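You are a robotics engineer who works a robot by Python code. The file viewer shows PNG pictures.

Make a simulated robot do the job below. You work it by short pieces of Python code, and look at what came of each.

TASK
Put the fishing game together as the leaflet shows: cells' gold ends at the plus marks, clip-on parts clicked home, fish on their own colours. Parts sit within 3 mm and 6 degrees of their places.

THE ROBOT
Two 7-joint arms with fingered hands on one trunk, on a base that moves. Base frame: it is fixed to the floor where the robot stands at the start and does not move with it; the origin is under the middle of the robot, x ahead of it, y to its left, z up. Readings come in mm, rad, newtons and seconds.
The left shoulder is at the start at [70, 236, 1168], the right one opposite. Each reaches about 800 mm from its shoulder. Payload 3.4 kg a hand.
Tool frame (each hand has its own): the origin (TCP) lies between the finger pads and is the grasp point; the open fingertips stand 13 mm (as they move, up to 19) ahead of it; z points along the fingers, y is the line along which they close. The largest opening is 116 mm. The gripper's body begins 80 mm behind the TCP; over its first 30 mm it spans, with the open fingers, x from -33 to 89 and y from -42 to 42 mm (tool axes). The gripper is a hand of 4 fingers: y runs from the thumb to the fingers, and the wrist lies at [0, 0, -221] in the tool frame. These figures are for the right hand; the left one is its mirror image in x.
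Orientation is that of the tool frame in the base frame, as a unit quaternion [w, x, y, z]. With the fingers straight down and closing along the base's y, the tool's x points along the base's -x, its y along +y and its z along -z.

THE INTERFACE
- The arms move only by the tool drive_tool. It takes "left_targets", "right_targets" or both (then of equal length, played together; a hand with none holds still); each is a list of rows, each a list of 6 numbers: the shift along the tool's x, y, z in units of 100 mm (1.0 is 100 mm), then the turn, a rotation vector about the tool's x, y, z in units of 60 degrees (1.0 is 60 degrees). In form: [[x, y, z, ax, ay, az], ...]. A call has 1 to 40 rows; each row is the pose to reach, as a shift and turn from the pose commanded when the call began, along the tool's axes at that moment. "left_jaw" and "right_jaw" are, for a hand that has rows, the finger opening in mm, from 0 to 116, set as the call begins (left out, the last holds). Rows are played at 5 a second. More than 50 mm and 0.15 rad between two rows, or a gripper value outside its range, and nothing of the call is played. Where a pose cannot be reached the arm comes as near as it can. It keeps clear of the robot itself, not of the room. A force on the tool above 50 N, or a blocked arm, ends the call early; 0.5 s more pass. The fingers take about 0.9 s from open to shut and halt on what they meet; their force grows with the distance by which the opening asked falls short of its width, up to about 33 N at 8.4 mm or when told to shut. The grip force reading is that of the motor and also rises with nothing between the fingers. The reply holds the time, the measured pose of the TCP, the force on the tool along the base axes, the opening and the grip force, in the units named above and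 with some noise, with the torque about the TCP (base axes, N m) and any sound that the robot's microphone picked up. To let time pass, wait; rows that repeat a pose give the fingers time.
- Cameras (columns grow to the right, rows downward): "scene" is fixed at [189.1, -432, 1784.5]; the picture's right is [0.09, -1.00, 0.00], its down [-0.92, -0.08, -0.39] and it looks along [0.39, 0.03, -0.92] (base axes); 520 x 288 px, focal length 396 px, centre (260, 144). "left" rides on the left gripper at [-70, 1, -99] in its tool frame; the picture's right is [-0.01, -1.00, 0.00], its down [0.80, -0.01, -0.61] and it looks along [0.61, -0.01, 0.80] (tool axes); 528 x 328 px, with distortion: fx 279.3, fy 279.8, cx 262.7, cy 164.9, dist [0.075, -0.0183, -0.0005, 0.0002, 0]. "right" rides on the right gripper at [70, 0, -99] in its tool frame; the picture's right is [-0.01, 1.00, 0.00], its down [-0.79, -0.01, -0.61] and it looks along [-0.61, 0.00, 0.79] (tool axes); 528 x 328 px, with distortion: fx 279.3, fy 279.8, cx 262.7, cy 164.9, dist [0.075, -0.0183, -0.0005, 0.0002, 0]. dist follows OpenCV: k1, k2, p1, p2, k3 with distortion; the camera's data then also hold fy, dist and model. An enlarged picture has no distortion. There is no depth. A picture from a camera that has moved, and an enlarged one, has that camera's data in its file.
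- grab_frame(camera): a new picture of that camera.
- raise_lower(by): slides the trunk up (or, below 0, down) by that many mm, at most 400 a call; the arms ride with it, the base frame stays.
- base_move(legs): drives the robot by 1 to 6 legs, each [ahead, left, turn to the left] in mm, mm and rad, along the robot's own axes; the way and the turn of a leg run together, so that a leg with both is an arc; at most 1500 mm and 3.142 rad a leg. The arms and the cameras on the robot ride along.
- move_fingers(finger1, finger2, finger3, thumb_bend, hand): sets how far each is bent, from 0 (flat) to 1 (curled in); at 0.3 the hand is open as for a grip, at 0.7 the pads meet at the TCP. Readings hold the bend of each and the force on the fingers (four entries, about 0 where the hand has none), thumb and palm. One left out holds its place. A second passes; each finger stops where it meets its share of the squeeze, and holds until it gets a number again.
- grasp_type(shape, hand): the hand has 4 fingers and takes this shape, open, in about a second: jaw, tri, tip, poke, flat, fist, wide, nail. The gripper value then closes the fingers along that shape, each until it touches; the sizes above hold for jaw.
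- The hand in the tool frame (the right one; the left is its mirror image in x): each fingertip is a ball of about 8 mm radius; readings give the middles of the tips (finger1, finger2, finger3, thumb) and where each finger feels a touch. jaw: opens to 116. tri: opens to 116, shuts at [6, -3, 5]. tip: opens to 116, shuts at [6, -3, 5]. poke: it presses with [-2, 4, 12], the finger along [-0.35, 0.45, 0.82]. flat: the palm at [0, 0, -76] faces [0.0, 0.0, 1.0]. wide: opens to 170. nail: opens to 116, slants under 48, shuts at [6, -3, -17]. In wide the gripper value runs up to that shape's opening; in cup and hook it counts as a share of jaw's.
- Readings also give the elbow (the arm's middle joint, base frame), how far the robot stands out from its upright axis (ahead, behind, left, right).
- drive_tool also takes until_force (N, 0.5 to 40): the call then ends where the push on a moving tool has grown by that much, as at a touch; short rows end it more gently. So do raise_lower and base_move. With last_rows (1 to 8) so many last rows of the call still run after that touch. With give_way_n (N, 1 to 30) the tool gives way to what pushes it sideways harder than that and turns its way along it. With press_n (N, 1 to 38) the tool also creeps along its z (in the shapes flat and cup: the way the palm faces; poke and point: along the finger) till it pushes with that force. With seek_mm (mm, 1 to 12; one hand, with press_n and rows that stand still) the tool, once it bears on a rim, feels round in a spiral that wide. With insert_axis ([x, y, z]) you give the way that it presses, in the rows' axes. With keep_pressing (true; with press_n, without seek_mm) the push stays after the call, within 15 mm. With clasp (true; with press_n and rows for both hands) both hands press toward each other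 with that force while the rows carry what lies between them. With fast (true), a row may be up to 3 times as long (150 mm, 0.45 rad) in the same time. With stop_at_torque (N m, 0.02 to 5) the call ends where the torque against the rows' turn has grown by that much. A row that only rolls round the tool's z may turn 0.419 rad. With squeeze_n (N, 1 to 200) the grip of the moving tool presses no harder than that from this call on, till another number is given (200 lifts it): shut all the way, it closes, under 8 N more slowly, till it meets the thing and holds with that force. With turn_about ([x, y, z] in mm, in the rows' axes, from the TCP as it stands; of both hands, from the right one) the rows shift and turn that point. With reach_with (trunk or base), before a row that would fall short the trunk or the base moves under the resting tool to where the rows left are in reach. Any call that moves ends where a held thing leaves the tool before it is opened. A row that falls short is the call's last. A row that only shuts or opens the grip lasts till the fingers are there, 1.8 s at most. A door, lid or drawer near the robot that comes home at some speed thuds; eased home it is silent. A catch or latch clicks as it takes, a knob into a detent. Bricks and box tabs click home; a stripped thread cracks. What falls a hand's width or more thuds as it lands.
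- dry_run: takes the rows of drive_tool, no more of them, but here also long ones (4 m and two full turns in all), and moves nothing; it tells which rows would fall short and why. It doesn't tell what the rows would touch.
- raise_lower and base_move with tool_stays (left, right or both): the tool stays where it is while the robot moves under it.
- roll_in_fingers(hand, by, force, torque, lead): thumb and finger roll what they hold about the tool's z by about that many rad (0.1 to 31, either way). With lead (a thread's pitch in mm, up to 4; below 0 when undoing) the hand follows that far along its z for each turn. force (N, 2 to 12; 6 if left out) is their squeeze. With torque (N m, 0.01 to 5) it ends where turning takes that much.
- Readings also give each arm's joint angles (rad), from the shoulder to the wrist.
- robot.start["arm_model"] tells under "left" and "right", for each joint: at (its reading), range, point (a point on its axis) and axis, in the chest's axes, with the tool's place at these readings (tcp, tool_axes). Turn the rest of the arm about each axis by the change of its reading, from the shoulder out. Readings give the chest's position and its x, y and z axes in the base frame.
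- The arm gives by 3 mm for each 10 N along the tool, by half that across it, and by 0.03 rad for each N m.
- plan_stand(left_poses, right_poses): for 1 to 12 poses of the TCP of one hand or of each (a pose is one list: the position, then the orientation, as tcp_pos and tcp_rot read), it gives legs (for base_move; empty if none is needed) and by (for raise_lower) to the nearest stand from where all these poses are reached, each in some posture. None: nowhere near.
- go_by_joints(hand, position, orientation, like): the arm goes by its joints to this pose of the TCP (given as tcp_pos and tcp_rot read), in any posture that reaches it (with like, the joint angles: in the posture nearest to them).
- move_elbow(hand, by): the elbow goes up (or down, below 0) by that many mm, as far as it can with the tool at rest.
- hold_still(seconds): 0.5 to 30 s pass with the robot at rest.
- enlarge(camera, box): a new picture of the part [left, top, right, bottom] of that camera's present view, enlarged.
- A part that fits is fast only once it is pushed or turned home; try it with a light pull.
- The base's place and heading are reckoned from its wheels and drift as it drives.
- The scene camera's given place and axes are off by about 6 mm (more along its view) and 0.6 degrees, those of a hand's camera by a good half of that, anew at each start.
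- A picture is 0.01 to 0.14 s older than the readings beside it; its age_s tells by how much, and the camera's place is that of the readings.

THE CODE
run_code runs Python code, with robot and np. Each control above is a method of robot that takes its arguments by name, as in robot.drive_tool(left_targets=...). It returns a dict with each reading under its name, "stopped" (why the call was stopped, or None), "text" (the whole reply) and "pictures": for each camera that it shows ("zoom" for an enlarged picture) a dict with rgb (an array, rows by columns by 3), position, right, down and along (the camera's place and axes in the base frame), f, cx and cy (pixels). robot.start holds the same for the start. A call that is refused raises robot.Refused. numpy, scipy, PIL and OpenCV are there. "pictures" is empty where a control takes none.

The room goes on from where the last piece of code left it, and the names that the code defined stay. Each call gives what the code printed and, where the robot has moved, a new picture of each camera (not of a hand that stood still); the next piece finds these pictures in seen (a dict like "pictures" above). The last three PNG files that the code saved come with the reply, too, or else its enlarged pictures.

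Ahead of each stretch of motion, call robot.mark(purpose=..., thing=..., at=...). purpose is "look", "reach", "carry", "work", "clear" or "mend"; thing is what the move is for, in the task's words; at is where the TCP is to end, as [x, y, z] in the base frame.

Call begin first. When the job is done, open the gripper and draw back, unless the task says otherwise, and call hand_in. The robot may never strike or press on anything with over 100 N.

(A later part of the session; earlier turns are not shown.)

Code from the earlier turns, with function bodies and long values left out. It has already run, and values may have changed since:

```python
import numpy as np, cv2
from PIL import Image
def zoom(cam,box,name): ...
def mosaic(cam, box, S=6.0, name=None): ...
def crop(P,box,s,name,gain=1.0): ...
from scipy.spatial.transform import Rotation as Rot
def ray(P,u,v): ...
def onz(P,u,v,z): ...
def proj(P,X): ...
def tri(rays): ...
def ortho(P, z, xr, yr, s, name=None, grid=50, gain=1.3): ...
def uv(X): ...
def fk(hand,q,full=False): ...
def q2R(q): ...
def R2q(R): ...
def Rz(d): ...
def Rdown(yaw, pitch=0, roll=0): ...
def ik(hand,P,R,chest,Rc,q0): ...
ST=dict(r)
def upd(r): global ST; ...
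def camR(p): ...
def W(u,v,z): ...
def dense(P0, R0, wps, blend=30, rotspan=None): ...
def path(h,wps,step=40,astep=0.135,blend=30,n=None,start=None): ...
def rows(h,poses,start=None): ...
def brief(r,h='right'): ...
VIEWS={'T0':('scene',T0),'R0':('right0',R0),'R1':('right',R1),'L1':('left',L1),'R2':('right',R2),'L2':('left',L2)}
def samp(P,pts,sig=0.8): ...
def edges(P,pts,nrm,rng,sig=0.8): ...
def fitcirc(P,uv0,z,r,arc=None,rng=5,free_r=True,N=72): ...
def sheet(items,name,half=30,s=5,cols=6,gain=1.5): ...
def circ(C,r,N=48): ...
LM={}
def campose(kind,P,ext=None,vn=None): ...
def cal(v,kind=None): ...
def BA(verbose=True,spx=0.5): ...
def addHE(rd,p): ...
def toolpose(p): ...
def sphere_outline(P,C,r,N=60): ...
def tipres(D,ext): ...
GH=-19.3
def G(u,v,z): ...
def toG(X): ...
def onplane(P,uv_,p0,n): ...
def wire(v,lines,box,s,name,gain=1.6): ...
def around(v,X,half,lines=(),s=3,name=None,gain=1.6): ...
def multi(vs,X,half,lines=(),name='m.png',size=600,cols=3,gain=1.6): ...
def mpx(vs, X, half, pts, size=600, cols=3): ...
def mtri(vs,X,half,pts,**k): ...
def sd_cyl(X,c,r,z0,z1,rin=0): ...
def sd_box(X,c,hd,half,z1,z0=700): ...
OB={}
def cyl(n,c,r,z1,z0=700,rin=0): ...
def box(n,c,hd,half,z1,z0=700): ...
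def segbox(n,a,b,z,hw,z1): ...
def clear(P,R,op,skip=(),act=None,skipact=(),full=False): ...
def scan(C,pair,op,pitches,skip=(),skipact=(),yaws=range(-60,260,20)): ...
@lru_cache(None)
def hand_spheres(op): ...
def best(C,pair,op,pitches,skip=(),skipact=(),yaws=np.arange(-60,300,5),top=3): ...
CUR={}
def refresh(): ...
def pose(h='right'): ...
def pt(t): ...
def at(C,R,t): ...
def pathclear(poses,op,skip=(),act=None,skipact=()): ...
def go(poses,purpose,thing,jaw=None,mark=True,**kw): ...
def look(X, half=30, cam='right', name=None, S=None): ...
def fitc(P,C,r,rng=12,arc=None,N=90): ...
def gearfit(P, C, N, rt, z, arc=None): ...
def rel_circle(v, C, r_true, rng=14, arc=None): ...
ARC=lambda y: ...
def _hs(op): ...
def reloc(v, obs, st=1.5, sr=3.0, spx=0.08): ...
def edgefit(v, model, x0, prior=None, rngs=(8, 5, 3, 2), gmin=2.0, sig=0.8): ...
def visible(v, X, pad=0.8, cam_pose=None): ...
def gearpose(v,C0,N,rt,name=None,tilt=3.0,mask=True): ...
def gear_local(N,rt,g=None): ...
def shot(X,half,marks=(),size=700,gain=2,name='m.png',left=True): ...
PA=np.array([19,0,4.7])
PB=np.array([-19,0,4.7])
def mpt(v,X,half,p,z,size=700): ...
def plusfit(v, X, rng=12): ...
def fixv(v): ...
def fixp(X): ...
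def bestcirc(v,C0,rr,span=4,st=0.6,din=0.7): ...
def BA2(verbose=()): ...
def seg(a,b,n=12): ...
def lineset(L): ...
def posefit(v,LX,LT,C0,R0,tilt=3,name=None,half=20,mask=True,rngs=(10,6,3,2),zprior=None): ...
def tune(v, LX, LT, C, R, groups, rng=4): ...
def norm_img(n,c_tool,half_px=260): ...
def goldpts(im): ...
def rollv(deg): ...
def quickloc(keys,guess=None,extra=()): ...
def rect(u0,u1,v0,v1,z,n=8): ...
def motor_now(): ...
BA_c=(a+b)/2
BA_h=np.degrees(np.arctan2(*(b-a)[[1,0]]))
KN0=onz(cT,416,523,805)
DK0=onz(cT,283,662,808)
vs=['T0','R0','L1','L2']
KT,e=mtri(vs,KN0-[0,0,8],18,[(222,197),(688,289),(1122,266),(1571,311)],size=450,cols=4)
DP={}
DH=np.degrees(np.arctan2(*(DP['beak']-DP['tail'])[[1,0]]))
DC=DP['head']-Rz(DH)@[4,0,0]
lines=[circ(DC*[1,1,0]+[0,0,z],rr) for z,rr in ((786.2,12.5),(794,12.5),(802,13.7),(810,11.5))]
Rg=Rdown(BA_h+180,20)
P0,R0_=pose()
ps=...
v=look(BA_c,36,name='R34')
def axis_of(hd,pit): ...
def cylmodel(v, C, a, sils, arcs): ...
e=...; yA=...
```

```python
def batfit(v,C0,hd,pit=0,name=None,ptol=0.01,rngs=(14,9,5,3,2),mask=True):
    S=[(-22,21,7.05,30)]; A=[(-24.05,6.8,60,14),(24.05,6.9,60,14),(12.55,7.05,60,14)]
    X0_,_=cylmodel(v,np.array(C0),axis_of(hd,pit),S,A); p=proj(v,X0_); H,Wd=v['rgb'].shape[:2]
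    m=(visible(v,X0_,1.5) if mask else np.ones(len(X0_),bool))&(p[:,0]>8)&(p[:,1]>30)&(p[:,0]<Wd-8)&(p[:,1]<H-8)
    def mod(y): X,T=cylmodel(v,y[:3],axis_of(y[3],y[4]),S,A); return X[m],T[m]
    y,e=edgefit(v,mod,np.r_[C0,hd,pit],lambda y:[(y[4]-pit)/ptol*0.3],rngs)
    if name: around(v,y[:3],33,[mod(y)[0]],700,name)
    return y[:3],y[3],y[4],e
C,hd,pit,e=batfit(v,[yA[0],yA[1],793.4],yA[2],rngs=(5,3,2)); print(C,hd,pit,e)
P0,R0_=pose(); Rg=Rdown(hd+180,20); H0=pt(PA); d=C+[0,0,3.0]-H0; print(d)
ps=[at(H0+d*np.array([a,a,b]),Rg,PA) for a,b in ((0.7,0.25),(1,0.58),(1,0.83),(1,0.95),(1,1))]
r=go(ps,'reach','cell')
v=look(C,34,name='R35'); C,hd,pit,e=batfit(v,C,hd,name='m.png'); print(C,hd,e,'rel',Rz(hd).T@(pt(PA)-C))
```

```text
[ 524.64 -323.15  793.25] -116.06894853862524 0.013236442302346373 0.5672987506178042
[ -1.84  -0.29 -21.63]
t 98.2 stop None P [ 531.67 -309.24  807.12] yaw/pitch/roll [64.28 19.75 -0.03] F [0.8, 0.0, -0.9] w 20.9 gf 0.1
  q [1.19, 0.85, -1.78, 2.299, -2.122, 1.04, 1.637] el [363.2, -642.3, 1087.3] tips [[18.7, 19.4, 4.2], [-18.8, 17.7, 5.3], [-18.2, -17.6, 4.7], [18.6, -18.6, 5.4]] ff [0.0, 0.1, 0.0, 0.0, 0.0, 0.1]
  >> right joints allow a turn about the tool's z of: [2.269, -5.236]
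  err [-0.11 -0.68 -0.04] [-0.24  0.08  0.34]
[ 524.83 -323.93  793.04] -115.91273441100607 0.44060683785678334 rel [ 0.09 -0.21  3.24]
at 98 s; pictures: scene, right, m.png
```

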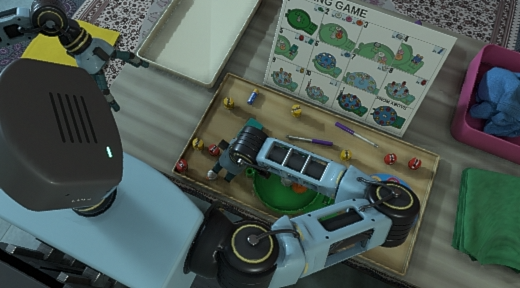

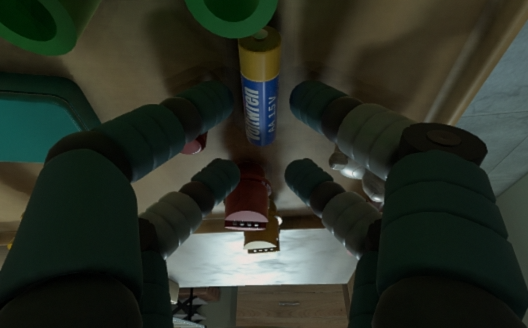

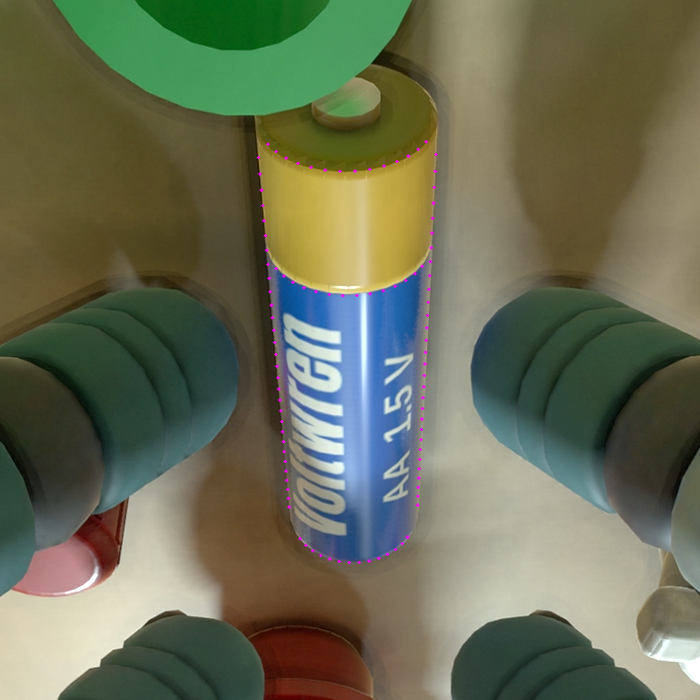

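```python
P0,R0_=pose()
r=go([(P0+[0,0,-1.3],R0_)]*6,'reach','cell',jaw=0,squeeze_n=6)
v=look(C,34,name='R36'); C,hd,pit,e=batfit(v,C,hd); print(C,hd,e,'rel',Rz(hd).T@(pt(PA)-C))
P0,R0_=pose(); bat_t=R0_.T@(C-P0)
ff=ST['right_finger forces']
if min(ff[0],ff[4])>3:
    r=go([(P0+[0,0,z],R0_) for z in (2,7,10)],'carry','cell')
    v=look(pt(bat_t),34,name='R37'); C,hd,pit,e=batfit(v,pt(bat_t),hd,ptol=3,name='m.png'); print(C,hd,pit,e,'rel',Rz(hd).T@(pt(PA)-C))
```

```text
t 99.8 stop None P [ 531.36 -309.09  806.48] yaw/pitch/roll [64.3  19.67 -0.01] F [-0.6, -1.0, 3.5] w 3.8 gf 6.2
  q [1.189, 0.848, -1.78, 2.297, -2.122, 1.042, 1.637] el [364.4, -640.9, 1086.2] tips [[19.2, 14.2, 5.3], [-19.5, 8.1, 4.5], [-18.6, -5.4, 3.7], [18.8, -11.4, 5.2]] ff [8.9, 0.1, 0.0, 0.0, 7.1, 0.0]
  >> right_touch: [[19.7, 9.5, 8.2], -, -, [19.6, -5.1, 6.1]]
  >> right joints allow a turn about the tool's z of: [2.269, -5.236]
  err [-0.31  0.14  0.66] [-0.06  0.06  0.03]
[ 524.11 -323.11  792.38] -116.77643602562505 0.6524010953546533 rel [0.53 0.46 3.28]
t 100.8 stop None P [ 532.34 -309.64  814.4 ] yaw/pitch/roll [64.25 19.85 -0.14] F [0.3, 0.9, 0.2] w 3.2 gf 2.5
  q [1.201, 0.853, -1.766, 2.314, -2.105, 1.056, 1.641] el [364.9, -638.2, 1091.9] tips [[19.2, 14.2, 5.3], [-19.5, 8.1, 4.5], [-18.8, -5.9, 3.2], [17.5, -12.2, 5.2]] ff [4.0, 0.0, 0.1, 0.0, 3.9, 0.0]
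  >> right_touch: [[19.0, 8.3, 6.2], -, -, [18.8, -5.5, 7.0]]
  >> right joints allow a turn about the tool's z of: [2.269, -5.236]
  err [ 0.98 -0.54 -2.09] [ 0.11 -0.19 -0.1 ]
[ 524.41 -323.28  800.01] -115.8209480192916 -0.16157970930446516 0.27863626386185886 rel [0.54 1.22 3.52]
at 101 s; pictures: scene, right, m.png
```

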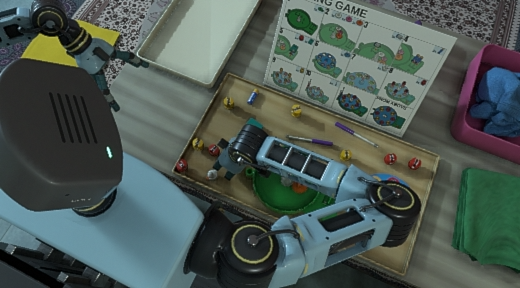

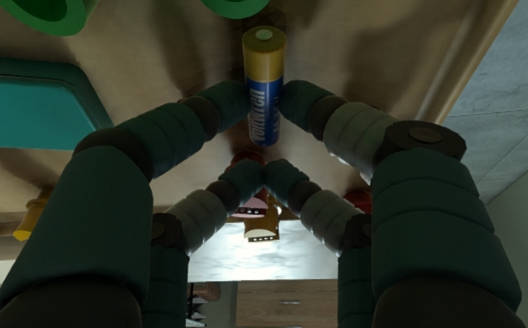

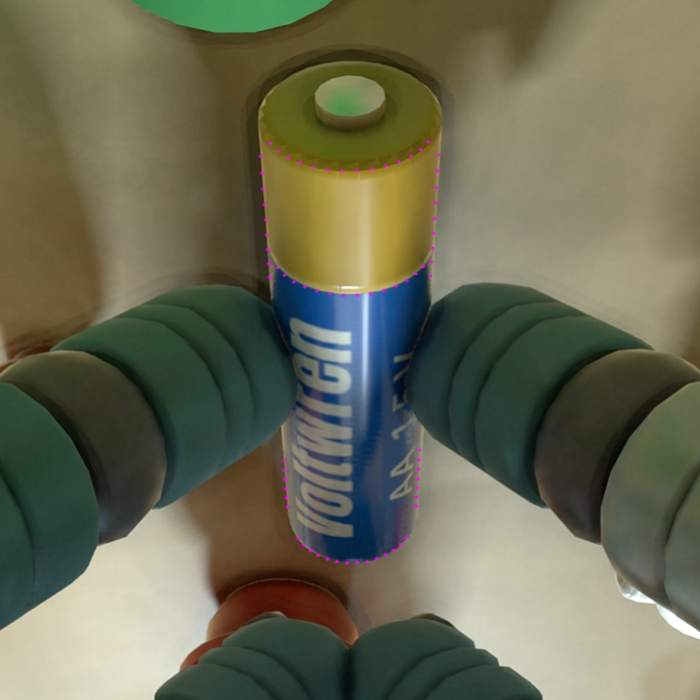

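```python
import inspect
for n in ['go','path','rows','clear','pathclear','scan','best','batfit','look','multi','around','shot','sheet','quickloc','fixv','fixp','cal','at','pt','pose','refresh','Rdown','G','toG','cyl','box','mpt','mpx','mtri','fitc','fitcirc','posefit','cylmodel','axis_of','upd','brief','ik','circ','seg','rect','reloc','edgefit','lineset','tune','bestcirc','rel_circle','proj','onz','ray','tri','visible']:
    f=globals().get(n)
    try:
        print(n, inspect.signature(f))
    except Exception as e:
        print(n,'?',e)
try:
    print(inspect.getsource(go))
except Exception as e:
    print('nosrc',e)
print(list(OB.keys()))
print(list(LM.keys()))
print(ST.keys())
print(pose())
```

```text
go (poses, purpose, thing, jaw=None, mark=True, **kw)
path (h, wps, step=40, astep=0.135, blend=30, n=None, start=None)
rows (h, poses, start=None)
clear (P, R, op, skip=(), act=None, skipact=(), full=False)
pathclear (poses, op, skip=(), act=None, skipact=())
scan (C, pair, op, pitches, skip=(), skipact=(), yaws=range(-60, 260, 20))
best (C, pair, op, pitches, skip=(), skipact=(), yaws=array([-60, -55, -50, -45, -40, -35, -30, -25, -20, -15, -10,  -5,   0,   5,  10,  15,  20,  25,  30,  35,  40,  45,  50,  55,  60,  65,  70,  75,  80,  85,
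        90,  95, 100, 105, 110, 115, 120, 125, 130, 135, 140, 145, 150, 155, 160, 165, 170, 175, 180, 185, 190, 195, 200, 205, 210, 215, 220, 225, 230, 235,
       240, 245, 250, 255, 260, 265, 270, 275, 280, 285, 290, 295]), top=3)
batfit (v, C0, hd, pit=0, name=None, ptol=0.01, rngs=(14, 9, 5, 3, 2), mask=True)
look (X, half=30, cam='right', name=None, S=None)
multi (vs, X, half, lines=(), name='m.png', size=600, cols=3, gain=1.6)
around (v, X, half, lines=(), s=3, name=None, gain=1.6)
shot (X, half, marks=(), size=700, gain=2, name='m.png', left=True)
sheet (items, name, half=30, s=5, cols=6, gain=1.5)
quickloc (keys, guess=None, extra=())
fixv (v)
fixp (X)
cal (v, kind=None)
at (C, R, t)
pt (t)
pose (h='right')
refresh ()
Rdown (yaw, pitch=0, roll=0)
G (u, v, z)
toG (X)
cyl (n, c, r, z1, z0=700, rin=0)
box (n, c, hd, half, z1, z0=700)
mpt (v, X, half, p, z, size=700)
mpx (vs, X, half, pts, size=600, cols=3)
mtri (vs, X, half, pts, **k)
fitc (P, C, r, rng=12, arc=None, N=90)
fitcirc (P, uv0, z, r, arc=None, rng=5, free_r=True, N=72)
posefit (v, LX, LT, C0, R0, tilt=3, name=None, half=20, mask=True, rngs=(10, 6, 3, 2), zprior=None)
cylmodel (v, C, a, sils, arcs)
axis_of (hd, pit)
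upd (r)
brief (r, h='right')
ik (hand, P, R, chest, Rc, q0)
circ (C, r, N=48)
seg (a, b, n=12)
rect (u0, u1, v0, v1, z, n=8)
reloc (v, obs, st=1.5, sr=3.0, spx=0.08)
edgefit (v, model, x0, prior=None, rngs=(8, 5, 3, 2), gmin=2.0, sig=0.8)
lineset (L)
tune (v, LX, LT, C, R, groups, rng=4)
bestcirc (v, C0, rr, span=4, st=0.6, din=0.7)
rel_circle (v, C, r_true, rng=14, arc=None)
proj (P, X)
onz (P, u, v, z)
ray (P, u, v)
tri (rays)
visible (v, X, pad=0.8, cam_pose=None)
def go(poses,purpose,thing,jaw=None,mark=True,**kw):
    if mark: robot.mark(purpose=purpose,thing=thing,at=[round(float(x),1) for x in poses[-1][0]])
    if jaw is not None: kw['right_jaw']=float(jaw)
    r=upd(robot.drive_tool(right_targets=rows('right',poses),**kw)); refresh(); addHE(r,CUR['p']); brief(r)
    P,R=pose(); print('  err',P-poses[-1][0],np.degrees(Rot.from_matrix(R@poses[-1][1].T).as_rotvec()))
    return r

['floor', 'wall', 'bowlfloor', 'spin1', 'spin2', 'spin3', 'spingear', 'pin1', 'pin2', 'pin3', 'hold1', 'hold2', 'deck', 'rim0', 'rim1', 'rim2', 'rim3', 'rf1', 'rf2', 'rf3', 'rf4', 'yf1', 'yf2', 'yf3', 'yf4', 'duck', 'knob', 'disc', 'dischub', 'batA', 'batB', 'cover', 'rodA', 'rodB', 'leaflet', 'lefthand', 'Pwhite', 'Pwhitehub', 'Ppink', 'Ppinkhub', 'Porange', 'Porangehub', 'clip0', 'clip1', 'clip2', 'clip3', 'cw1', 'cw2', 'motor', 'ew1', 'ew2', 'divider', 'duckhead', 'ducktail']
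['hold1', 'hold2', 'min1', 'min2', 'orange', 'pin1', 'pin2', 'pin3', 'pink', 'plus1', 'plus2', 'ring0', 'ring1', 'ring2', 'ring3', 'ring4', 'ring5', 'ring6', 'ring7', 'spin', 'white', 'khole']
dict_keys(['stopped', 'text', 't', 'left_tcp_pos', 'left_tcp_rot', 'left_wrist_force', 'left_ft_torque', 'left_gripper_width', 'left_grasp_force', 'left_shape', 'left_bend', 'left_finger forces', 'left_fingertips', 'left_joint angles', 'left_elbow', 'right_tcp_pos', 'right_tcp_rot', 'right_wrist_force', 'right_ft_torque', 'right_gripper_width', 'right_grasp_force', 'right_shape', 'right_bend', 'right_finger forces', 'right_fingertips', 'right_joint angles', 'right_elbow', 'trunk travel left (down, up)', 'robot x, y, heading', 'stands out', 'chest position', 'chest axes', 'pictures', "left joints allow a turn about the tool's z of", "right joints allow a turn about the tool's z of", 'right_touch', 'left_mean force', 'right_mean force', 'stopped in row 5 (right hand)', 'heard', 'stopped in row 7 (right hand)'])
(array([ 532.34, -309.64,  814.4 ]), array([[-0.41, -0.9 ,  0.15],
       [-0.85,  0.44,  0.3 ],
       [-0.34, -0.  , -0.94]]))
at 101 s; pictures: none, as the robot has not moved
```

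```python
for k,v in OB.items(): print(k,v)
for k,v in LM.items(): print(k,v,toG(v))
print([ (k) for k in VIEWS])
print(ST['right_finger forces'],ST['right_fingertips'],ST['right_joint angles'],ST["right joints allow a turn about the tool's z of"])
```

```text
floor <function <lambda> at 0x7fa7d2be1300>
wall <function cyl.<locals>.<lambda> at 0x7fa7d2bccae0>
bowlfloor <function cyl.<locals>.<lambda> at 0x7fa7d2be1800>
spin1 <function cyl.<locals>.<lambda> at 0x7fa7d2be14e0>
spin2 <function cyl.<locals>.<lambda> at 0x7fa7d2be1580>
spin3 <function cyl.<locals>.<lambda> at 0x7fa7d2be16c0>
spingear <function cyl.<locals>.<lambda> at 0x7fa7d2be0fe0>
pin1 <function cyl.<locals>.<lambda> at 0x7fa7d2be0f40>
pin2 <function cyl.<locals>.<lambda> at 0x7fa7d2be0220>
pin3 <function cyl.<locals>.<lambda> at 0x7fa7d2be0180>
hold1 <function cyl.<locals>.<lambda> at 0x7fa7d2be1080>
hold2 <function cyl.<locals>.<lambda> at 0x7fa7d2be04a0>
deck <function box.<locals>.<lambda> at 0x7fa7d28f4d60>
rim0 <function box.<locals>.<lambda> at 0x7fa7d2bcfce0>
rim1 <function box.<locals>.<lambda> at 0x7fa7d2bcde40>
rim2 <function box.<locals>.<lambda> at 0x7fa7d2bccfe0>
rim3 <function box.<locals>.<lambda> at 0x7fa7d2bcce00>
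rf1 <function cyl.<locals>.<lambda> at 0x7fa7d2be0b80>
rf2 <function cyl.<locals>.<lambda> at 0x7fa7d2be09a0>
rf3 <function cyl.<locals>.<lambda> at 0x7fa7d2be0ae0>
rf4 <function cyl.<locals>.<lambda> at 0x7fa7d2be02c0>
yf1 <function cyl.<locals>.<lambda> at 0x7fa7d2be0a40>
yf2 <function cyl.<locals>.<lambda> at 0x7fa7d2be05e0>
yf3 <function cyl.<locals>.<lambda> at 0x7fa7d2b9f2e0>
yf4 <function cyl.<locals>.<lambda> at 0x7fa7d2b9eb60>
duck <function cyl.<locals>.<lambda> at 0x7fa7d28f42c0>
knob <function cyl.<locals>.<lambda> at 0x7fa7d28f5bc0>
disc <function cyl.<locals>.<lambda> at 0x7fa7d2b9ee80>
dischub <function cyl.<locals>.<lambda> at 0x7fa7d2b9ef20>
batA <function box.<locals>.<lambda> at 0x7fa7d2b9f240>
batB <function box.<locals>.<lambda> at 0x7fa7d2b9e5c0>
cover <function box.<locals>.<lambda> at 0x7fa7d2b9ec00>
rodA <function box.<locals>.<lambda> at 0x7fa7d2b9f380>
rodB <function box.<locals>.<lambda> at 0x7fa7d2b9f6a0>
leaflet <function <lambda> at 0x7fa7d2b9f420>
lefthand <function <lambda> at 0x7fa7d2b9fb00>
Pwhite <function cyl.<locals>.<lambda> at 0x7fa7d28e0f40>
Pwhitehub <function cyl.<locals>.<lambda> at 0x7fa7d28e0ea0>
Ppink <function cyl.<locals>.<lambda> at 0x7fa7d290c680>
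Ppinkhub <function cyl.<locals>.<lambda> at 0x7fa7d28e09a0>
Porange <function cyl.<locals>.<lambda> at 0x7fa7d2bcd4e0>
Porangehub <function cyl.<locals>.<lambda> at 0x7fa7d2bcd3a0>
clip0 <function box.<locals>.<lambda> at 0x7fa7d2bcd1c0>
clip1 <function box.<locals>.<lambda> at 0x7fa7d2bcd6c0>
clip2 <function box.<locals>.<lambda> at 0x7fa7d2bcd300>
clip3 <function box.<locals>.<lambda> at 0x7fa7d2bcd260>
cw1 <function box.<locals>.<lambda> at 0x7fa7d2bce3e0>
cw2 <function box.<locals>.<lambda> at 0x7fa7d2bcd580>
motor <function box.<locals>.<lambda> at 0x7fa7d290c400>
ew1 <function box.<locals>.<lambda> at 0x7fa7d28f45e0>
ew2 <function box.<locals>.<lambda> at 0x7fa7d28f49a0>
divider <function box.<locals>.<lambda> at 0x7fa7d28f76a0>
duckhead <function cyl.<locals>.<lambda> at 0x7fa7d28f60c0>
ducktail <function cyl.<locals>.<lambda> at 0x7fa7d28f59e0>
hold1 [ 554.54 -384.72  812.91] [ 23.67  96.36 812.91]
hold2 [ 509.4  -368.94  812.85] [-24.15  96.33 812.85]
min1 [ 449.27 -568.67  799.23] [ -14.88 -112.05  799.23]
min2 [ 443.37 -585.67  799.18] [ -14.83 -130.03  799.18]
orange [ 715.4  -393.89  801.17] [178.52 140.87 801.17]
pin1 [ 543.74 -487.55  804.56] [ 47.47  -4.26 804.56]
pin2 [ 521.07 -507.12  804.54] [ 32.54 -30.22 804.54]
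pin3 [ 488.65 -501.91  804.53] [  0.21 -36.02 804.53]
pink [ 628.17 -749.22  801.18] [ 213.63 -223.32  801.18]
plus1 [ 483.67 -580.65  799.23] [  21.55 -111.98  799.23]
plus2 [ 477.78 -597.77  799.27] [  21.64 -130.08  799.27]
ring0 [ 515.84 -698.41  791.29] [  90.82 -212.49  791.29]
ring1 [ 516.7  -745.7   791.29] [ 107.27 -256.85  791.29]
ring2 [ 483.72 -779.67  791.29] [  87.37 -299.8   791.29]
ring3 [ 436.48 -780.31  791.29] [  43.   -316.02  791.29]
ring4 [ 402.45 -747.36  791.29] [  -0.02 -296.17  791.29]
ring5 [ 401.73 -700.07  791.28] [ -16.33 -251.77  791.28]
ring6 [ 434.57 -666.18  791.29] [   3.47 -208.94  791.29]
ring7 [ 481.87 -665.45  791.29] [  47.88 -192.61  791.29]
spin [ 500.35 -467.84  846.16] [  0.     0.   846.16]
white [ 626.76 -272.47  801.16] [ 54.73 226.17 801.16]
khole [ 414.67 -565.92  805.91] [ -48.45 -120.88  805.91]
['T0', 'R0', 'R1', 'L1', 'R2', 'L2', 'R3', 'L3', 'R4', 'L4', 'R5', 'L5', 'R6', 'L6', 'T1', 'L7', 'R7', 'R8', 'R9', 'R10', 'L8', 'R11', 'L9', 'R12', 'R13', 'R14', 'R15', 'L10', 'R16', 'R17', 'R18', 'R19', 'R20', 'R21', 'R22', 'R23', 'R24', 'R25', 'R26', 'R27', 'R28', 'R29', 'R30', 'R31', 'R32', 'R33', 'R34', 'R35', 'R36', 'R37']
[4.0, 0.0, 0.1, 0.0, 3.9, 0.0] [[19.2, 14.2, 5.3], [-19.5, 8.1, 4.5], [-18.8, -5.9, 3.2], [17.5, -12.2, 5.2]] [1.201, 0.853, -1.766, 2.314, -2.105, 1.056, 1.641] [2.269, -5.236]
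at 101 s; pictures: none, as the robot has not moved
```

```python
refresh()
OB.pop('batA',None)
for c in ['scene','left','right']:
    p=robot.grab_frame(camera=c)['pictures'][c]
    Image.fromarray(cv2.resize(p['rgb'],None,fx=2,fy=2,interpolation=cv2.INTER_CUBIC)).save(c+'.png')
v=look(np.array([524.41,-323.28,800.0]),36)
C,hd,pit,e=batfit(v,[524.41,-323.28,800.0],-115.8,-0.2,None,ptol=2)
print(C,hd,pit,e)
P,R=pose(); print(P)
```

```text
[ 524.43 -323.26  799.99] -115.84466609065993 -0.17482131260279846 0.34702772049285613
[ 532.34 -309.64  814.4 ]
at 101 s; pictures: scene.png, left.png, right.png
```

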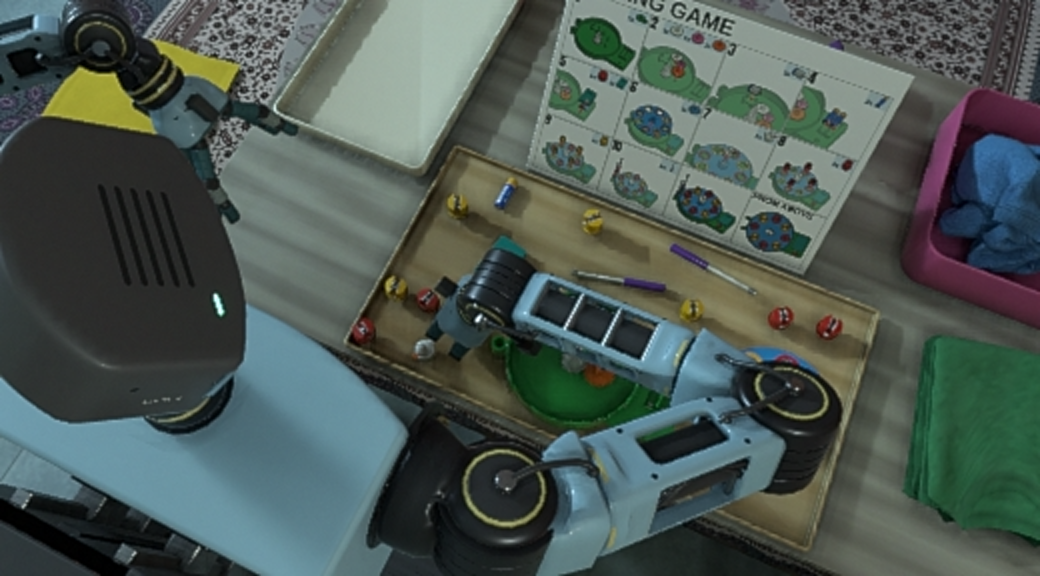

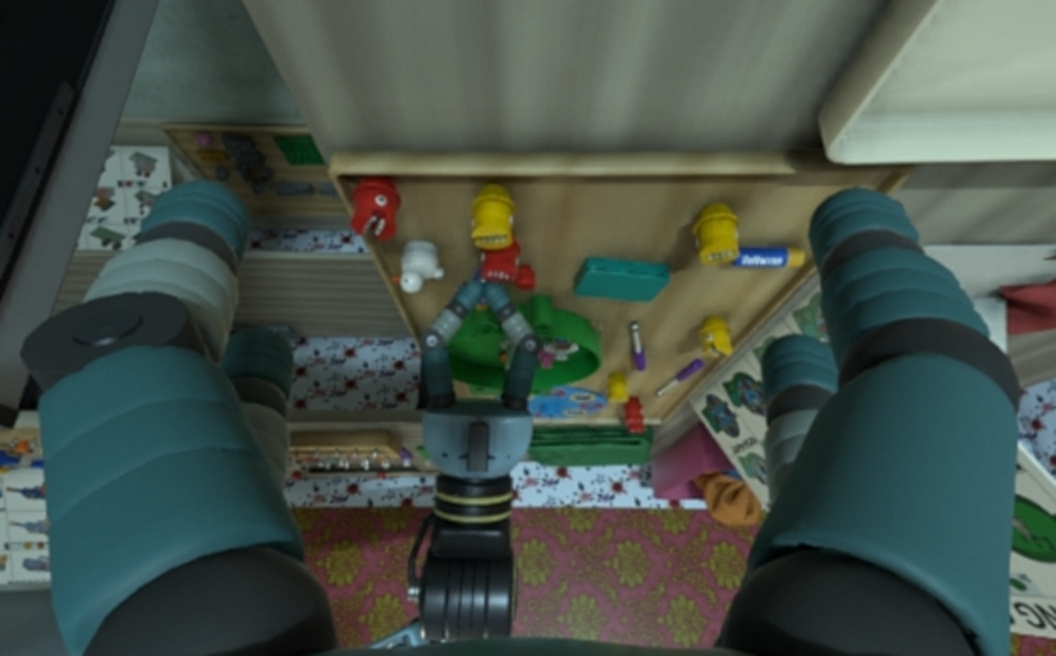

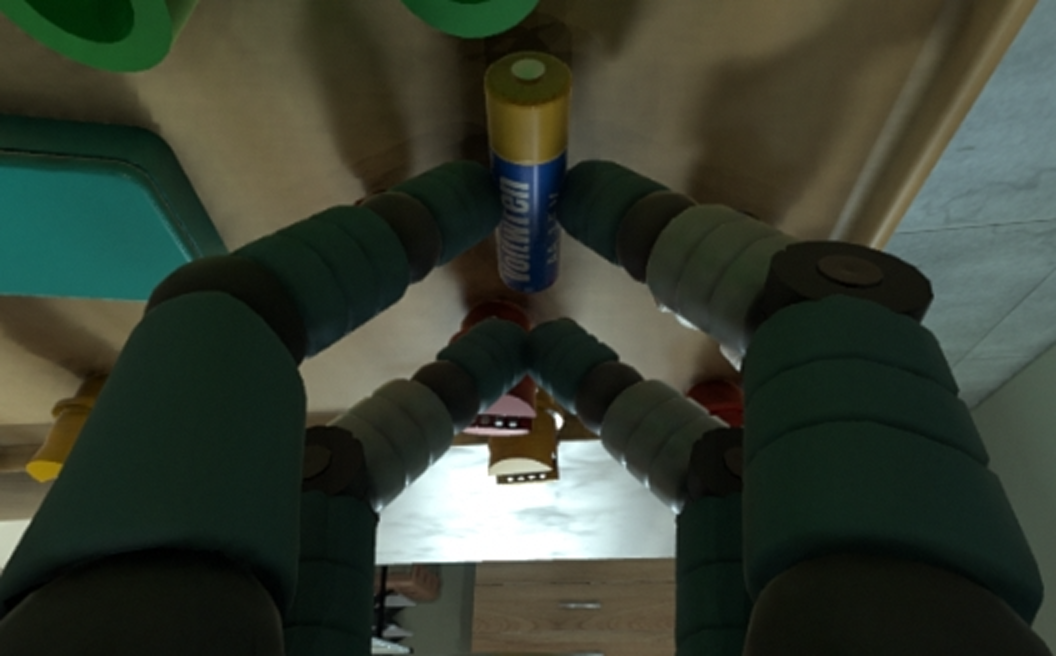

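```python
P,R=pose()
bat_t=R.T@(C-P); bat_a=R.T@axis_of(hd,pit); print(bat_t,bat_a)
def cellpose(u,v,dz,roll,R=None,bt=None,ba=None):
    # tool pose that lays the held cell along the game's u axis
    P_,R_=pose(); a=R_@bat_a; ua=Rz(GH)@np.array([1.,0,0])
    dy=GH-np.degrees(np.arctan2(a[1],a[0])); R1=Rz(dy)@R_; a1=R1@bat_a
    w=np.cross(a1,ua); R1=Rot.from_rotvec(w).as_matrix()@R1
    y=R1[:,1]; cur=np.degrees(np.arcsin(y[2]))*np.sign(np.cross(ua,y)[2])
    R1=Rot.from_rotvec(ua*np.radians(roll-cur)).as_matrix()@R1
    return at(G(u,v,806.3+dz),R1,bat_t)
for roll in (0,5,8,12):
  for dz in (2,4,6,8,10):
    Pp,Rp=cellpose(2.6,-112,dz,roll)
    print(roll,dz,clear(Pp,Rp,(10.4,0),full=True)[:2],clear(Pp,Rp,15,full=True)[:3])
```

```text
[19.67  1.23  8.22] [ 0.94  0.   -0.34]
0 2 [(-3.5, 'wall', 'At'), (-3.4, 'deck', 'At')] [(-4.8, 'wall', 'At'), (-3.4, 'deck', 'At'), (-1.1, 'divider', 'At')]
0 4 [(-2.2, 'wall', 'At'), (-1.4, 'deck', 'At')] [(-4.2, 'wall', 'At'), (-1.4, 'deck', 'At'), (0.6, 'divider', 'At')]
0 6 [(-1.3, 'wall', 'At'), (0.6, 'deck', 'At')] [(-2.9, 'wall', 'At'), (0.6, 'deck', 'At'), (2.4, 'divider', 'At')]
0 8 [(0.1, 'wall', 'At'), (2.6, 'deck', 'At')] [(-1.9, 'wall', 'At'), (2.6, 'deck', 'At'), (4.3, 'divider', 'At')]
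0 10 [(1.0, 'wall', 'At'), (4.6, 'deck', 'At')] [(-0.8, 'wall', 'At'), (4.6, 'deck', 'At'), (6.2, 'divider', 'At')]
5 2 [(-4.6, 'deck', 'At'), (-3.0, 'divider', 'At')] [(-4.8, 'deck', 'At'), (-3.7, 'wall', 'At'), (-1.9, 'divider', 'At')]
5 4 [(-2.6, 'deck', 'At'), (-1.2, 'divider', 'At')] [(-2.8, 'deck', 'At'), (-2.7, 'wall', 'At'), (-0.4, 'divider', 'At')]
5 6 [(-0.6, 'deck', 'At'), (0.2, 'wall', 'At')] [(-1.8, 'wall', 'At'), (-0.8, 'deck', 'At'), (1.4, 'divider', 'At')]
5 8 [(1.0, 'wall', 'At'), (1.4, 'deck', 'At')] [(-0.9, 'wall', 'At'), (1.2, 'deck', 'At'), (3.2, 'divider', 'At')]
5 10 [(2.1, 'wall', 'At'), (3.4, 'deck', 'At')] [(0.5, 'wall', 'At'), (3.2, 'deck', 'At'), (5.1, 'divider', 'At')]
8 2 [(-5.2, 'deck', 'At'), (-3.6, 'divider', 'At')] [(-5.5, 'deck', 'At'), (-2.9, 'wall', 'At'), (-2.4, 'divider', 'At')]
8 4 [(-3.2, 'deck', 'At'), (-1.7, 'divider', 'At')] [(-3.5, 'deck', 'At'), (-1.8, 'wall', 'At'), (-0.9, 'divider', 'At')]
8 6 [(-1.2, 'deck', 'At'), (0.2, 'divider', 'At')] [(-1.5, 'deck', 'At'), (-1.2, 'wall', 'At'), (0.7, 'divider', 'At')]
8 8 [(0.8, 'deck', 'At'), (1.6, 'divider', 'At')] [(-0.1, 'wall', 'At'), (0.5, 'deck', 'At'), (2.5, 'divider', 'At')]
8 10 [(2.7, 'wall', 'At'), (2.8, 'deck', 'At')] [(1.3, 'wall', 'At'), (2.5, 'deck', 'At'), (4.4, 'divider', 'At')]
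12 2 [(-6.1, 'deck', 'At'), (-4.3, 'divider', 'At')] [(-6.6, 'deck', 'At'), (-2.9, 'divider', 'At'), (-1.6, 'wall', 'At')]
12 4 [(-4.1, 'deck', 'At'), (-2.5, 'divider', 'At')] [(-4.6, 'deck', 'At'), (-1.6, 'divider', 'At'), (-1.1, 'wall', 'At')]
12 6 [(-2.1, 'deck', 'At'), (-0.6, 'divider', 'At')] [(-2.6, 'deck', 'At'), (-0.2, 'wall', 'At'), (-0.1, 'divider', 'At')]
12 8 [(-0.1, 'deck', 'At'), (0.9, 'divider', 'At')] [(-0.6, 'deck', 'At'), (1.0, 'wall', 'At'), (1.6, 'divider', 'At')]
12 10 [(1.9, 'deck', 'At'), (2.0, 'divider', 'At')] [(1.4, 'deck', 'At'), (2.4, 'wall', 'At'), (3.5, 'divider', 'At')]
at 101 s; pictures: none, as the robot has not moved
```

```python
P,R=pose()
Ph,Rh=cellpose(2.6,-112,20,6)
mid=Rot.from_matrix(R)*Rot.from_rotvec(0.5*Rot.from_matrix(R.T@Rh).as_rotvec())
def slerp(Ra,Rb,s): return Ra@Rot.from_rotvec(s*Rot.from_matrix(Ra.T@Rb).as_rotvec()).as_matrix()
w1=at([C[0],C[1]-3,850],slerp(R,Rh,0.08),bat_t)
w2=at(G(-12,20,880),slerp(R,Rh,0.55),bat_t)
w3=at(G(2.6,-108,862),slerp(R,Rh,0.95),bat_t)
ps=path('right',[w1,w2,w3,(Ph,Rh)],step=32,astep=0.12)
print(len(ps),pathclear(ps[1:],(10.4,0)))
for p_,r_ in ps:
    c_=p_+r_@bat_t; a_=r_@bat_a
    X=c_+np.linspace(-25,25,11)[:,None]*a_
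    print(toG(c_),min((round(float(f(X).min()-7.05),1),k) for k,f in OB.items()))
print(robot.dry_run(right_targets=rows('right',ps))['text'])
```

```text
17 (8.7, 'wall', 'At')
[-24.76 143.52 815.24] (4.9, 'hold2')
[-23.9  135.19 843.64] (23.3, 'hold2')
[-22.17 122.91 853.27] (31.7, 'wall')
[-20.3  105.95 858.48] (35.6, 'wall')
[-18.43  88.14 862.82] (40.2, 'wall')
[-16.64  70.53 867.17] (41.5, 'spin2')
[-15.    53.72 871.38] (30.5, 'spin3')
[-13.33  36.46 875.34] (24.1, 'spin3')
[-11.42  19.23 877.3 ] (23.3, 'spin3')
[ -9.05  -2.02 876.79] (23.3, 'spin3')
[ -6.3  -23.91 873.83] (26.8, 'spin3')
[ -3.72 -45.68 870.76] (39.2, 'spin3')
[ -1.34 -67.36 867.71] (45.6, 'wall')
[  0.74 -87.84 864.28] (41.6, 'wall')
[   2.15 -103.09  854.26] (33.8, 'wall')
[   2.61 -110.98  835.2 ] (16.0, 'ew1')
[   2.6 -112.   826.3] (7.1, 'ew2')
every row is in reach
right fingertips at the last pose, as now bent (base frame): [[460.0, -587.0, 829.0], [429.0, -570.0, 843.0], [433.0, -558.0, 845.0], [468.0, -562.0, 832.0]]
at 101 s; pictures: scene
```

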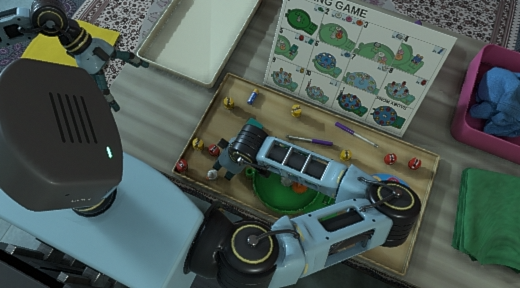

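```python
r=go(ps,'carry','cell')
P,R=pose(); C0=P+R@bat_t; a=R@bat_a
v=look(C0,40,name='R38')
C,hd,pit,e=batfit(v,C0,np.degrees(np.arctan2(a[1],a[0])),np.degrees(np.arcsin(a[2])),'m.png',ptol=2)
print(toG(C),hd,pit,e,R.T@(C-P))
```

```text
t 104.8 stop None P [ 448.06 -570.65  840.53] yaw/pitch/roll [162.66  19.34  -6.48] F [0.0, -0.9, -0.9] w 3.2 gf 3.7
  q [1.264, 1.41, -1.625, 2.03, -1.496, 1.491, -0.998] el [224.9, -674.4, 1144.9] tips [[18.5, 13.2, 5.3], [-19.5, 8.1, 4.5], [-18.8, -5.9, 3.2], [18.3, -10.7, 5.3]] ff [4.5, 0.0, 0.1, 0.1, 4.3, 0.0]
  >> right_touch: [[18.8, 8.9, 6.6], -, -, [19.5, -6.6, 7.5]]
  >> right joints allow a turn about the tool's z of: [4.014, -1.92]
  err [-2.76 -1.18 -0.17] [ 0.04 -0.24 -0.26]
[   1.75 -114.09  826.77] -19.292779360804314 0.7432077779383368 0.288142572906924 [20.71  1.18  7.23]
at 105 s; pictures: scene, right, m.png
```

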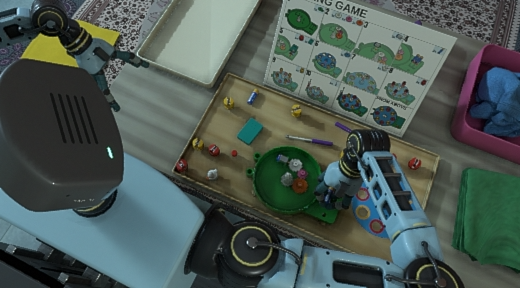

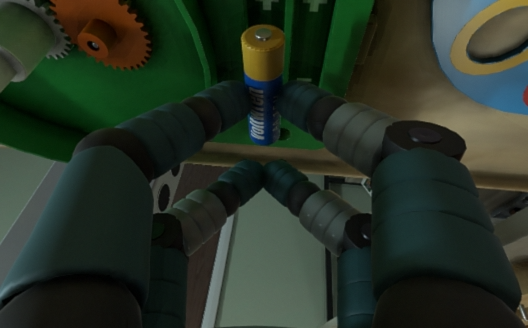

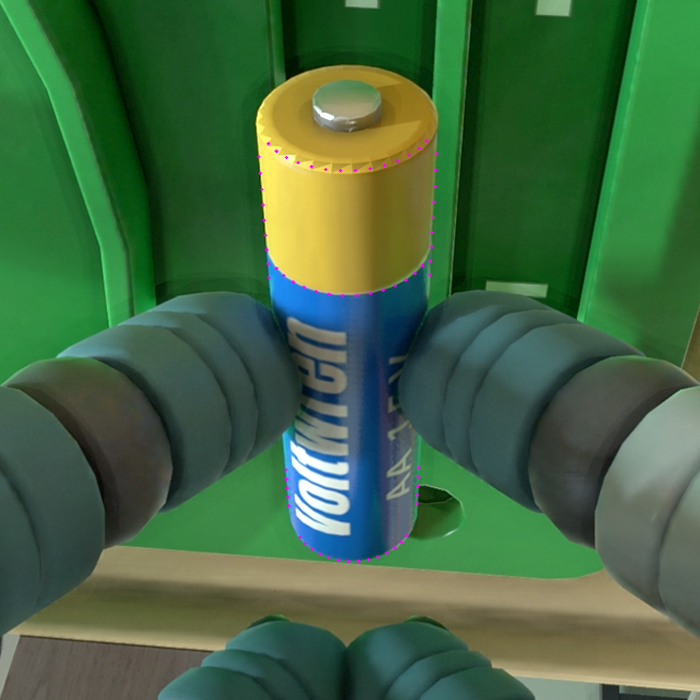

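```python
v0=cal(CUR['p'],'right')
for k in ['plus1','plus2','min2','pin3','pin2','khole']:
    X=LM[k]; d=(X-v0['position'])@np.array([v0['right'],v0['down'],v0['along']]).T
    print(k,proj(v0,X))
ims=[]
for k in ['plus1','plus2','min2','pin3']:
    v=look(LM[k],9); ims.append(around(v,LM[k],9,[circ(LM[k],1.1,12)],400,None,1.8))
Image.fromarray(np.hstack(ims)).save('m.png')
```

```text
plus1 [265.89   7.38]
plus2 [312.59   9.25]
min2 [302.5   84.24]
pin3 [101.81  53.15]
pin2 [ 43.56 -25.51]
khole [280.3  136.68]
at 105 s; pictures: m.png
```

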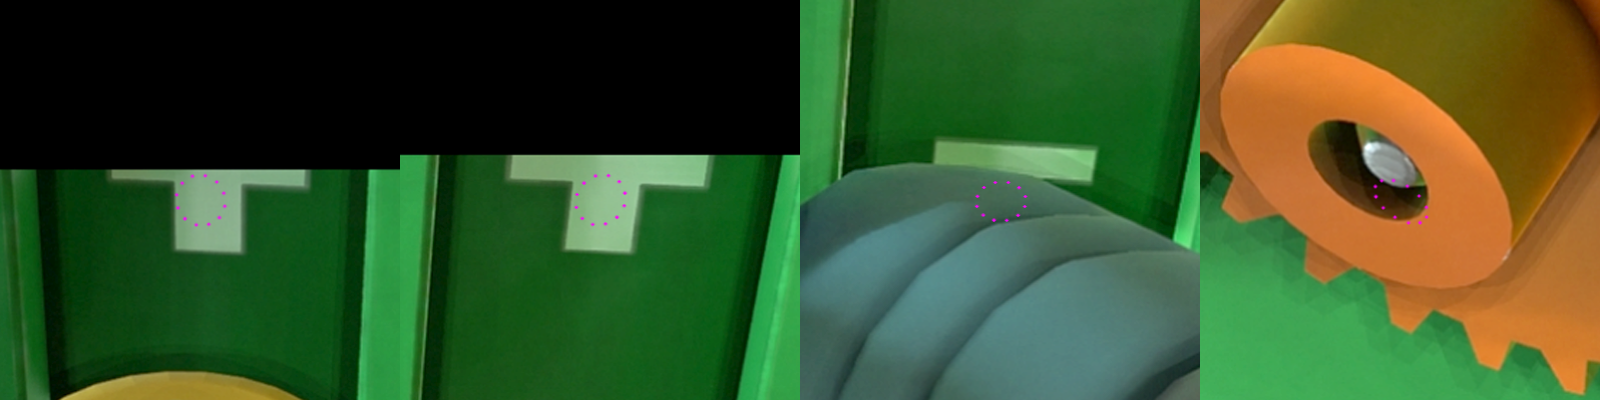

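```python
def setfix(obs):
    v0=cal(CUR['p'],'right'); o2=[]
    for X,(v,q) in obs:
        o,dd=ray(v,*q); o2.append((X,proj(v0,o+dd*100)))
    vr=reloc(v0,o2)
    Q=np.array([vr['right'],vr['down'],vr['along']]).T@np.array([v0['right'],v0['down'],v0['along']])
    CUR['fix']=(Q,vr['position']-Q@v0['position']); return CUR['fix']
def pick(X,half,p,size=400):
    v=look(X,half); (Pv,q),=mpx([v],X,half,[p],size=size); return Pv,q
ua=Rz(GH)@np.array([1.,0,0]); va=Rz(GH)@np.array([0,1.,0])
obs=[(LM['plus1']-4.5*ua,pick(LM['plus1'],9,(208.5,251))),(LM['plus2']-4.5*ua,pick(LM['plus2'],9,(198.5,252))),(LM['min2'],pick(LM['min2'],9,(215,163))),(LM['pin3'],pick(LM['pin3'],9,(188,160)))]
for X,(v,q) in obs: print(toG(onz(v,*q,X[2]))-toG(X))
setfix(obs)
print(toG(fixp(C)),toG(C))
vf=fixv(look(G(3,-118,806),45))
L=[seg(G(-22,vv,806.5),G(29,vv,806.5),30) for vv in (-104.25,-119.75,-122.3,-137.8)]
around(vf,G(3,-118,806),45,L,900,'m.png',1.8);
```

```text
[ 2.24 -0.37  0.  ]
[ 2.16 -0.24  0.  ]
[ 2.13 -0.42  0.  ]
[ 2.08 -0.51  0.  ]
reloc [-2.02  0.84  0.18  0.52 -1.01 -1.78] res(sig) [-0.51  1.13  1.04 -0.26 -0.51 -0.73 -0.07 -0.14]
[  -0.36 -113.76  826.9 ] [   1.75 -114.09  826.77]
at 105 s; pictures: m.png
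```

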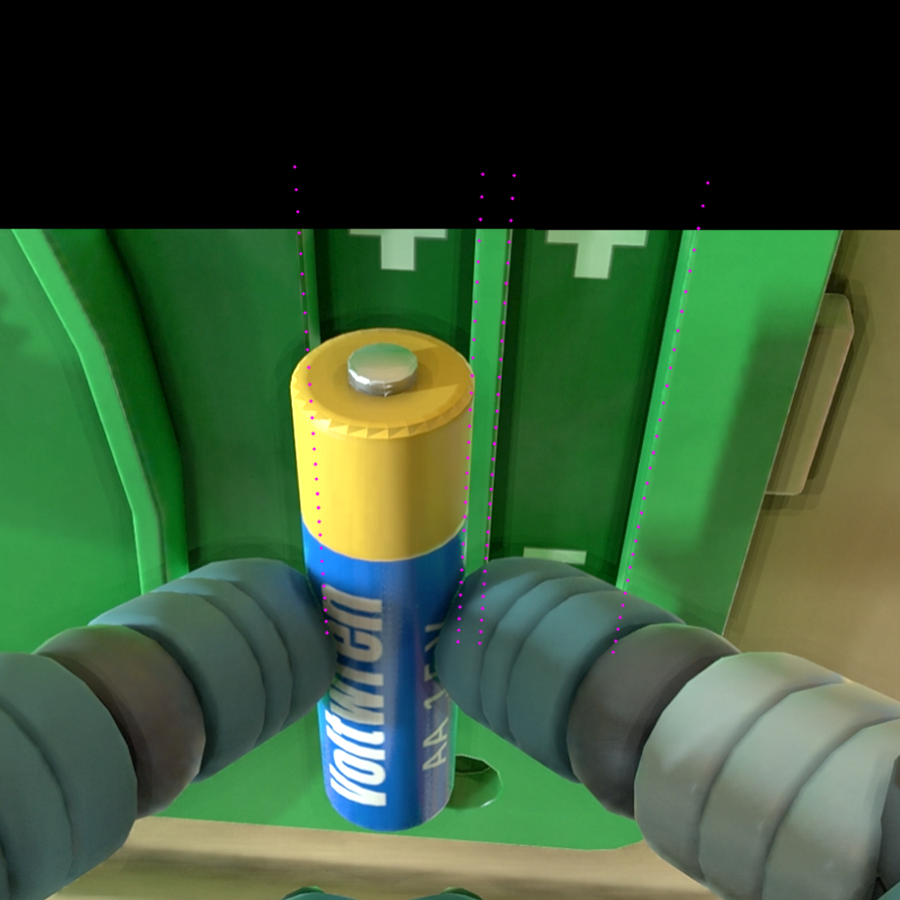

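```python
P,R=pose()
d=G(2.6,-112,820.3)-fixp(C)
r=go([(P+d*0.6,R),(P+d,R)],'carry','cell')
P,R=pose(); C0=C+d
v=look(C0,40,name='R39')
C,hd,pit,e=batfit(v,C0,hd,pit,None,ptol=2)
print(toG(C),hd,pit,e,R.T@(C-P))
ims=[]
for k in ['plus1','plus2','min2','pin3']:
    v=look(LM[k],9); ims.append(around(v,LM[k],9,[circ(LM[k],1.1,12)],400,None,1.8))
Image.fromarray(np.hstack(ims)).save('m.png')
```

```text
t 106.0 stop None P [ 451.8  -570.35  833.84] yaw/pitch/roll [162.53  19.22  -6.51] F [0.4, 0.1, -0.4] w 2.5 gf 3.9
  q [1.316, 1.386, -1.705, 2.007, -1.497, 1.461, -0.997] el [232.1, -676.6, 1145.8] tips [[18.5, 13.2, 5.3], [-19.5, 8.1, 4.5], [-18.8, -5.9, 3.2], [18.2, -12.3, 5.6]] ff [3.6, 0.0, 0.0, 0.1, 3.6, 0.0]
  >> right_touch: [[18.9, 7.6, 6.2], -, -, [18.5, -5.7, 6.3]]
  >> right joints allow a turn about the tool's z of: [4.014, -1.92]
  err [ 0.37 -0.38 -0.09] [-0.01 -0.12 -0.14]
[   5.15 -112.38  819.94] -18.598991703372928 1.0367870593263455 0.315082977749483 [20.72  0.97  7.43]
at 106 s; pictures: scene, right, m.png
```

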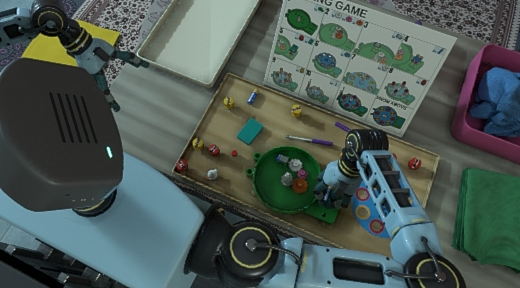

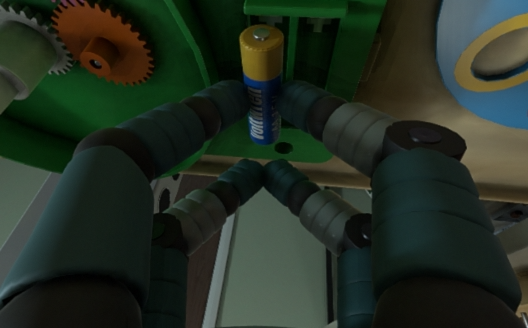

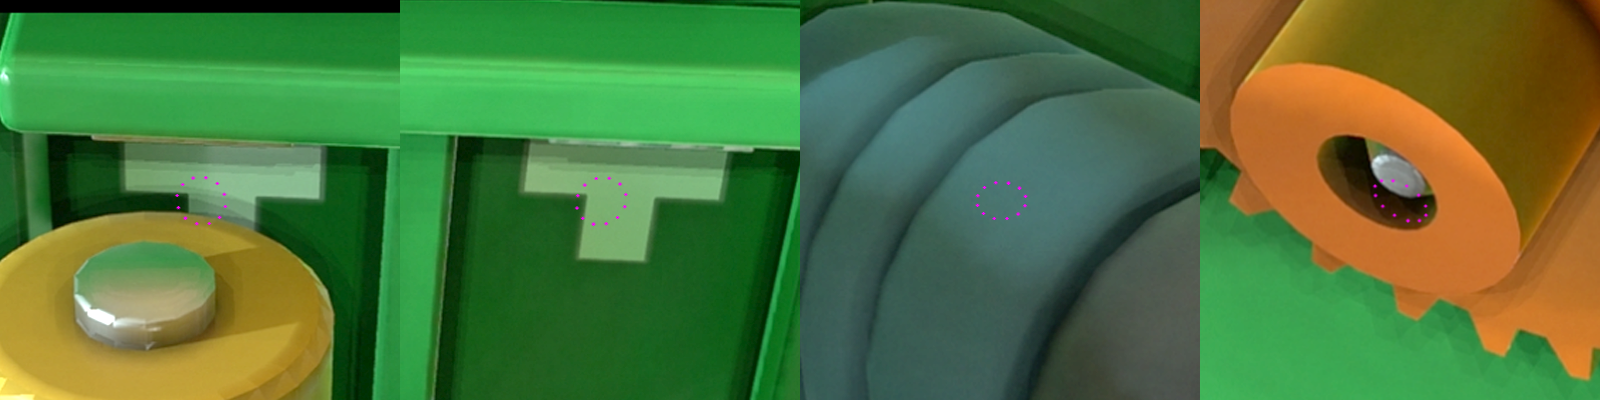

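```python
vk=look(LM['khole'],12); Ck,rk,ek=fitc(vk,LM['khole']+1.8*ua-1.0*va,5.65,rng=10); print(toG(Ck),rk,ek)
obs=[(LM['plus1']-1.5*ua,pick(LM['plus1'],9,(222.5,195))),(LM['plus2']-4.5*ua,pick(LM['plus2'],9,(213,260))),(LM['khole'],(vk,proj(vk,Ck))),(LM['pin3'],pick(LM['pin3'],9,(196,176)))]
for X,(v,q) in obs: print(toG(onz(v,*q,X[2]))-toG(X))
setfix(obs)
print(toG(fixp(C)),toG(C))
vf=fixv(look(G(3,-118,806),45))
L=[seg(G(-22,vv,806.5),G(29,vv,806.5),30) for vv in (-104.25,-119.75,-122.3,-137.8)]+[seg(G(29.6,-104,812.2),G(29.6,-138,812.2),30),seg(G(-22.4,-104,812.2),G(-22.4,-138,812.2),30)]
around(vf,G(8,-118,806),45,L,900,'m.png',1.8);
```

```text
[ -46.77 -121.88  805.91] 5.576053894064406 0.36716526644125785
[ 1.79 -1.    0.  ]
[ 1.71 -0.96  0.  ]
[ 1.68 -1.    0.  ]
[ 1.31 -0.49  0.  ]
reloc [-1.23  1.82 -0.31 -3.19  2.27 -0.7 ] res(sig) [-0.89  1.12  0.34 -0.63  0.37  0.3   0.16 -0.69]
[   3.31 -111.32  819.68] [   5.15 -112.38  819.94]
at 106 s; pictures: m.png
```

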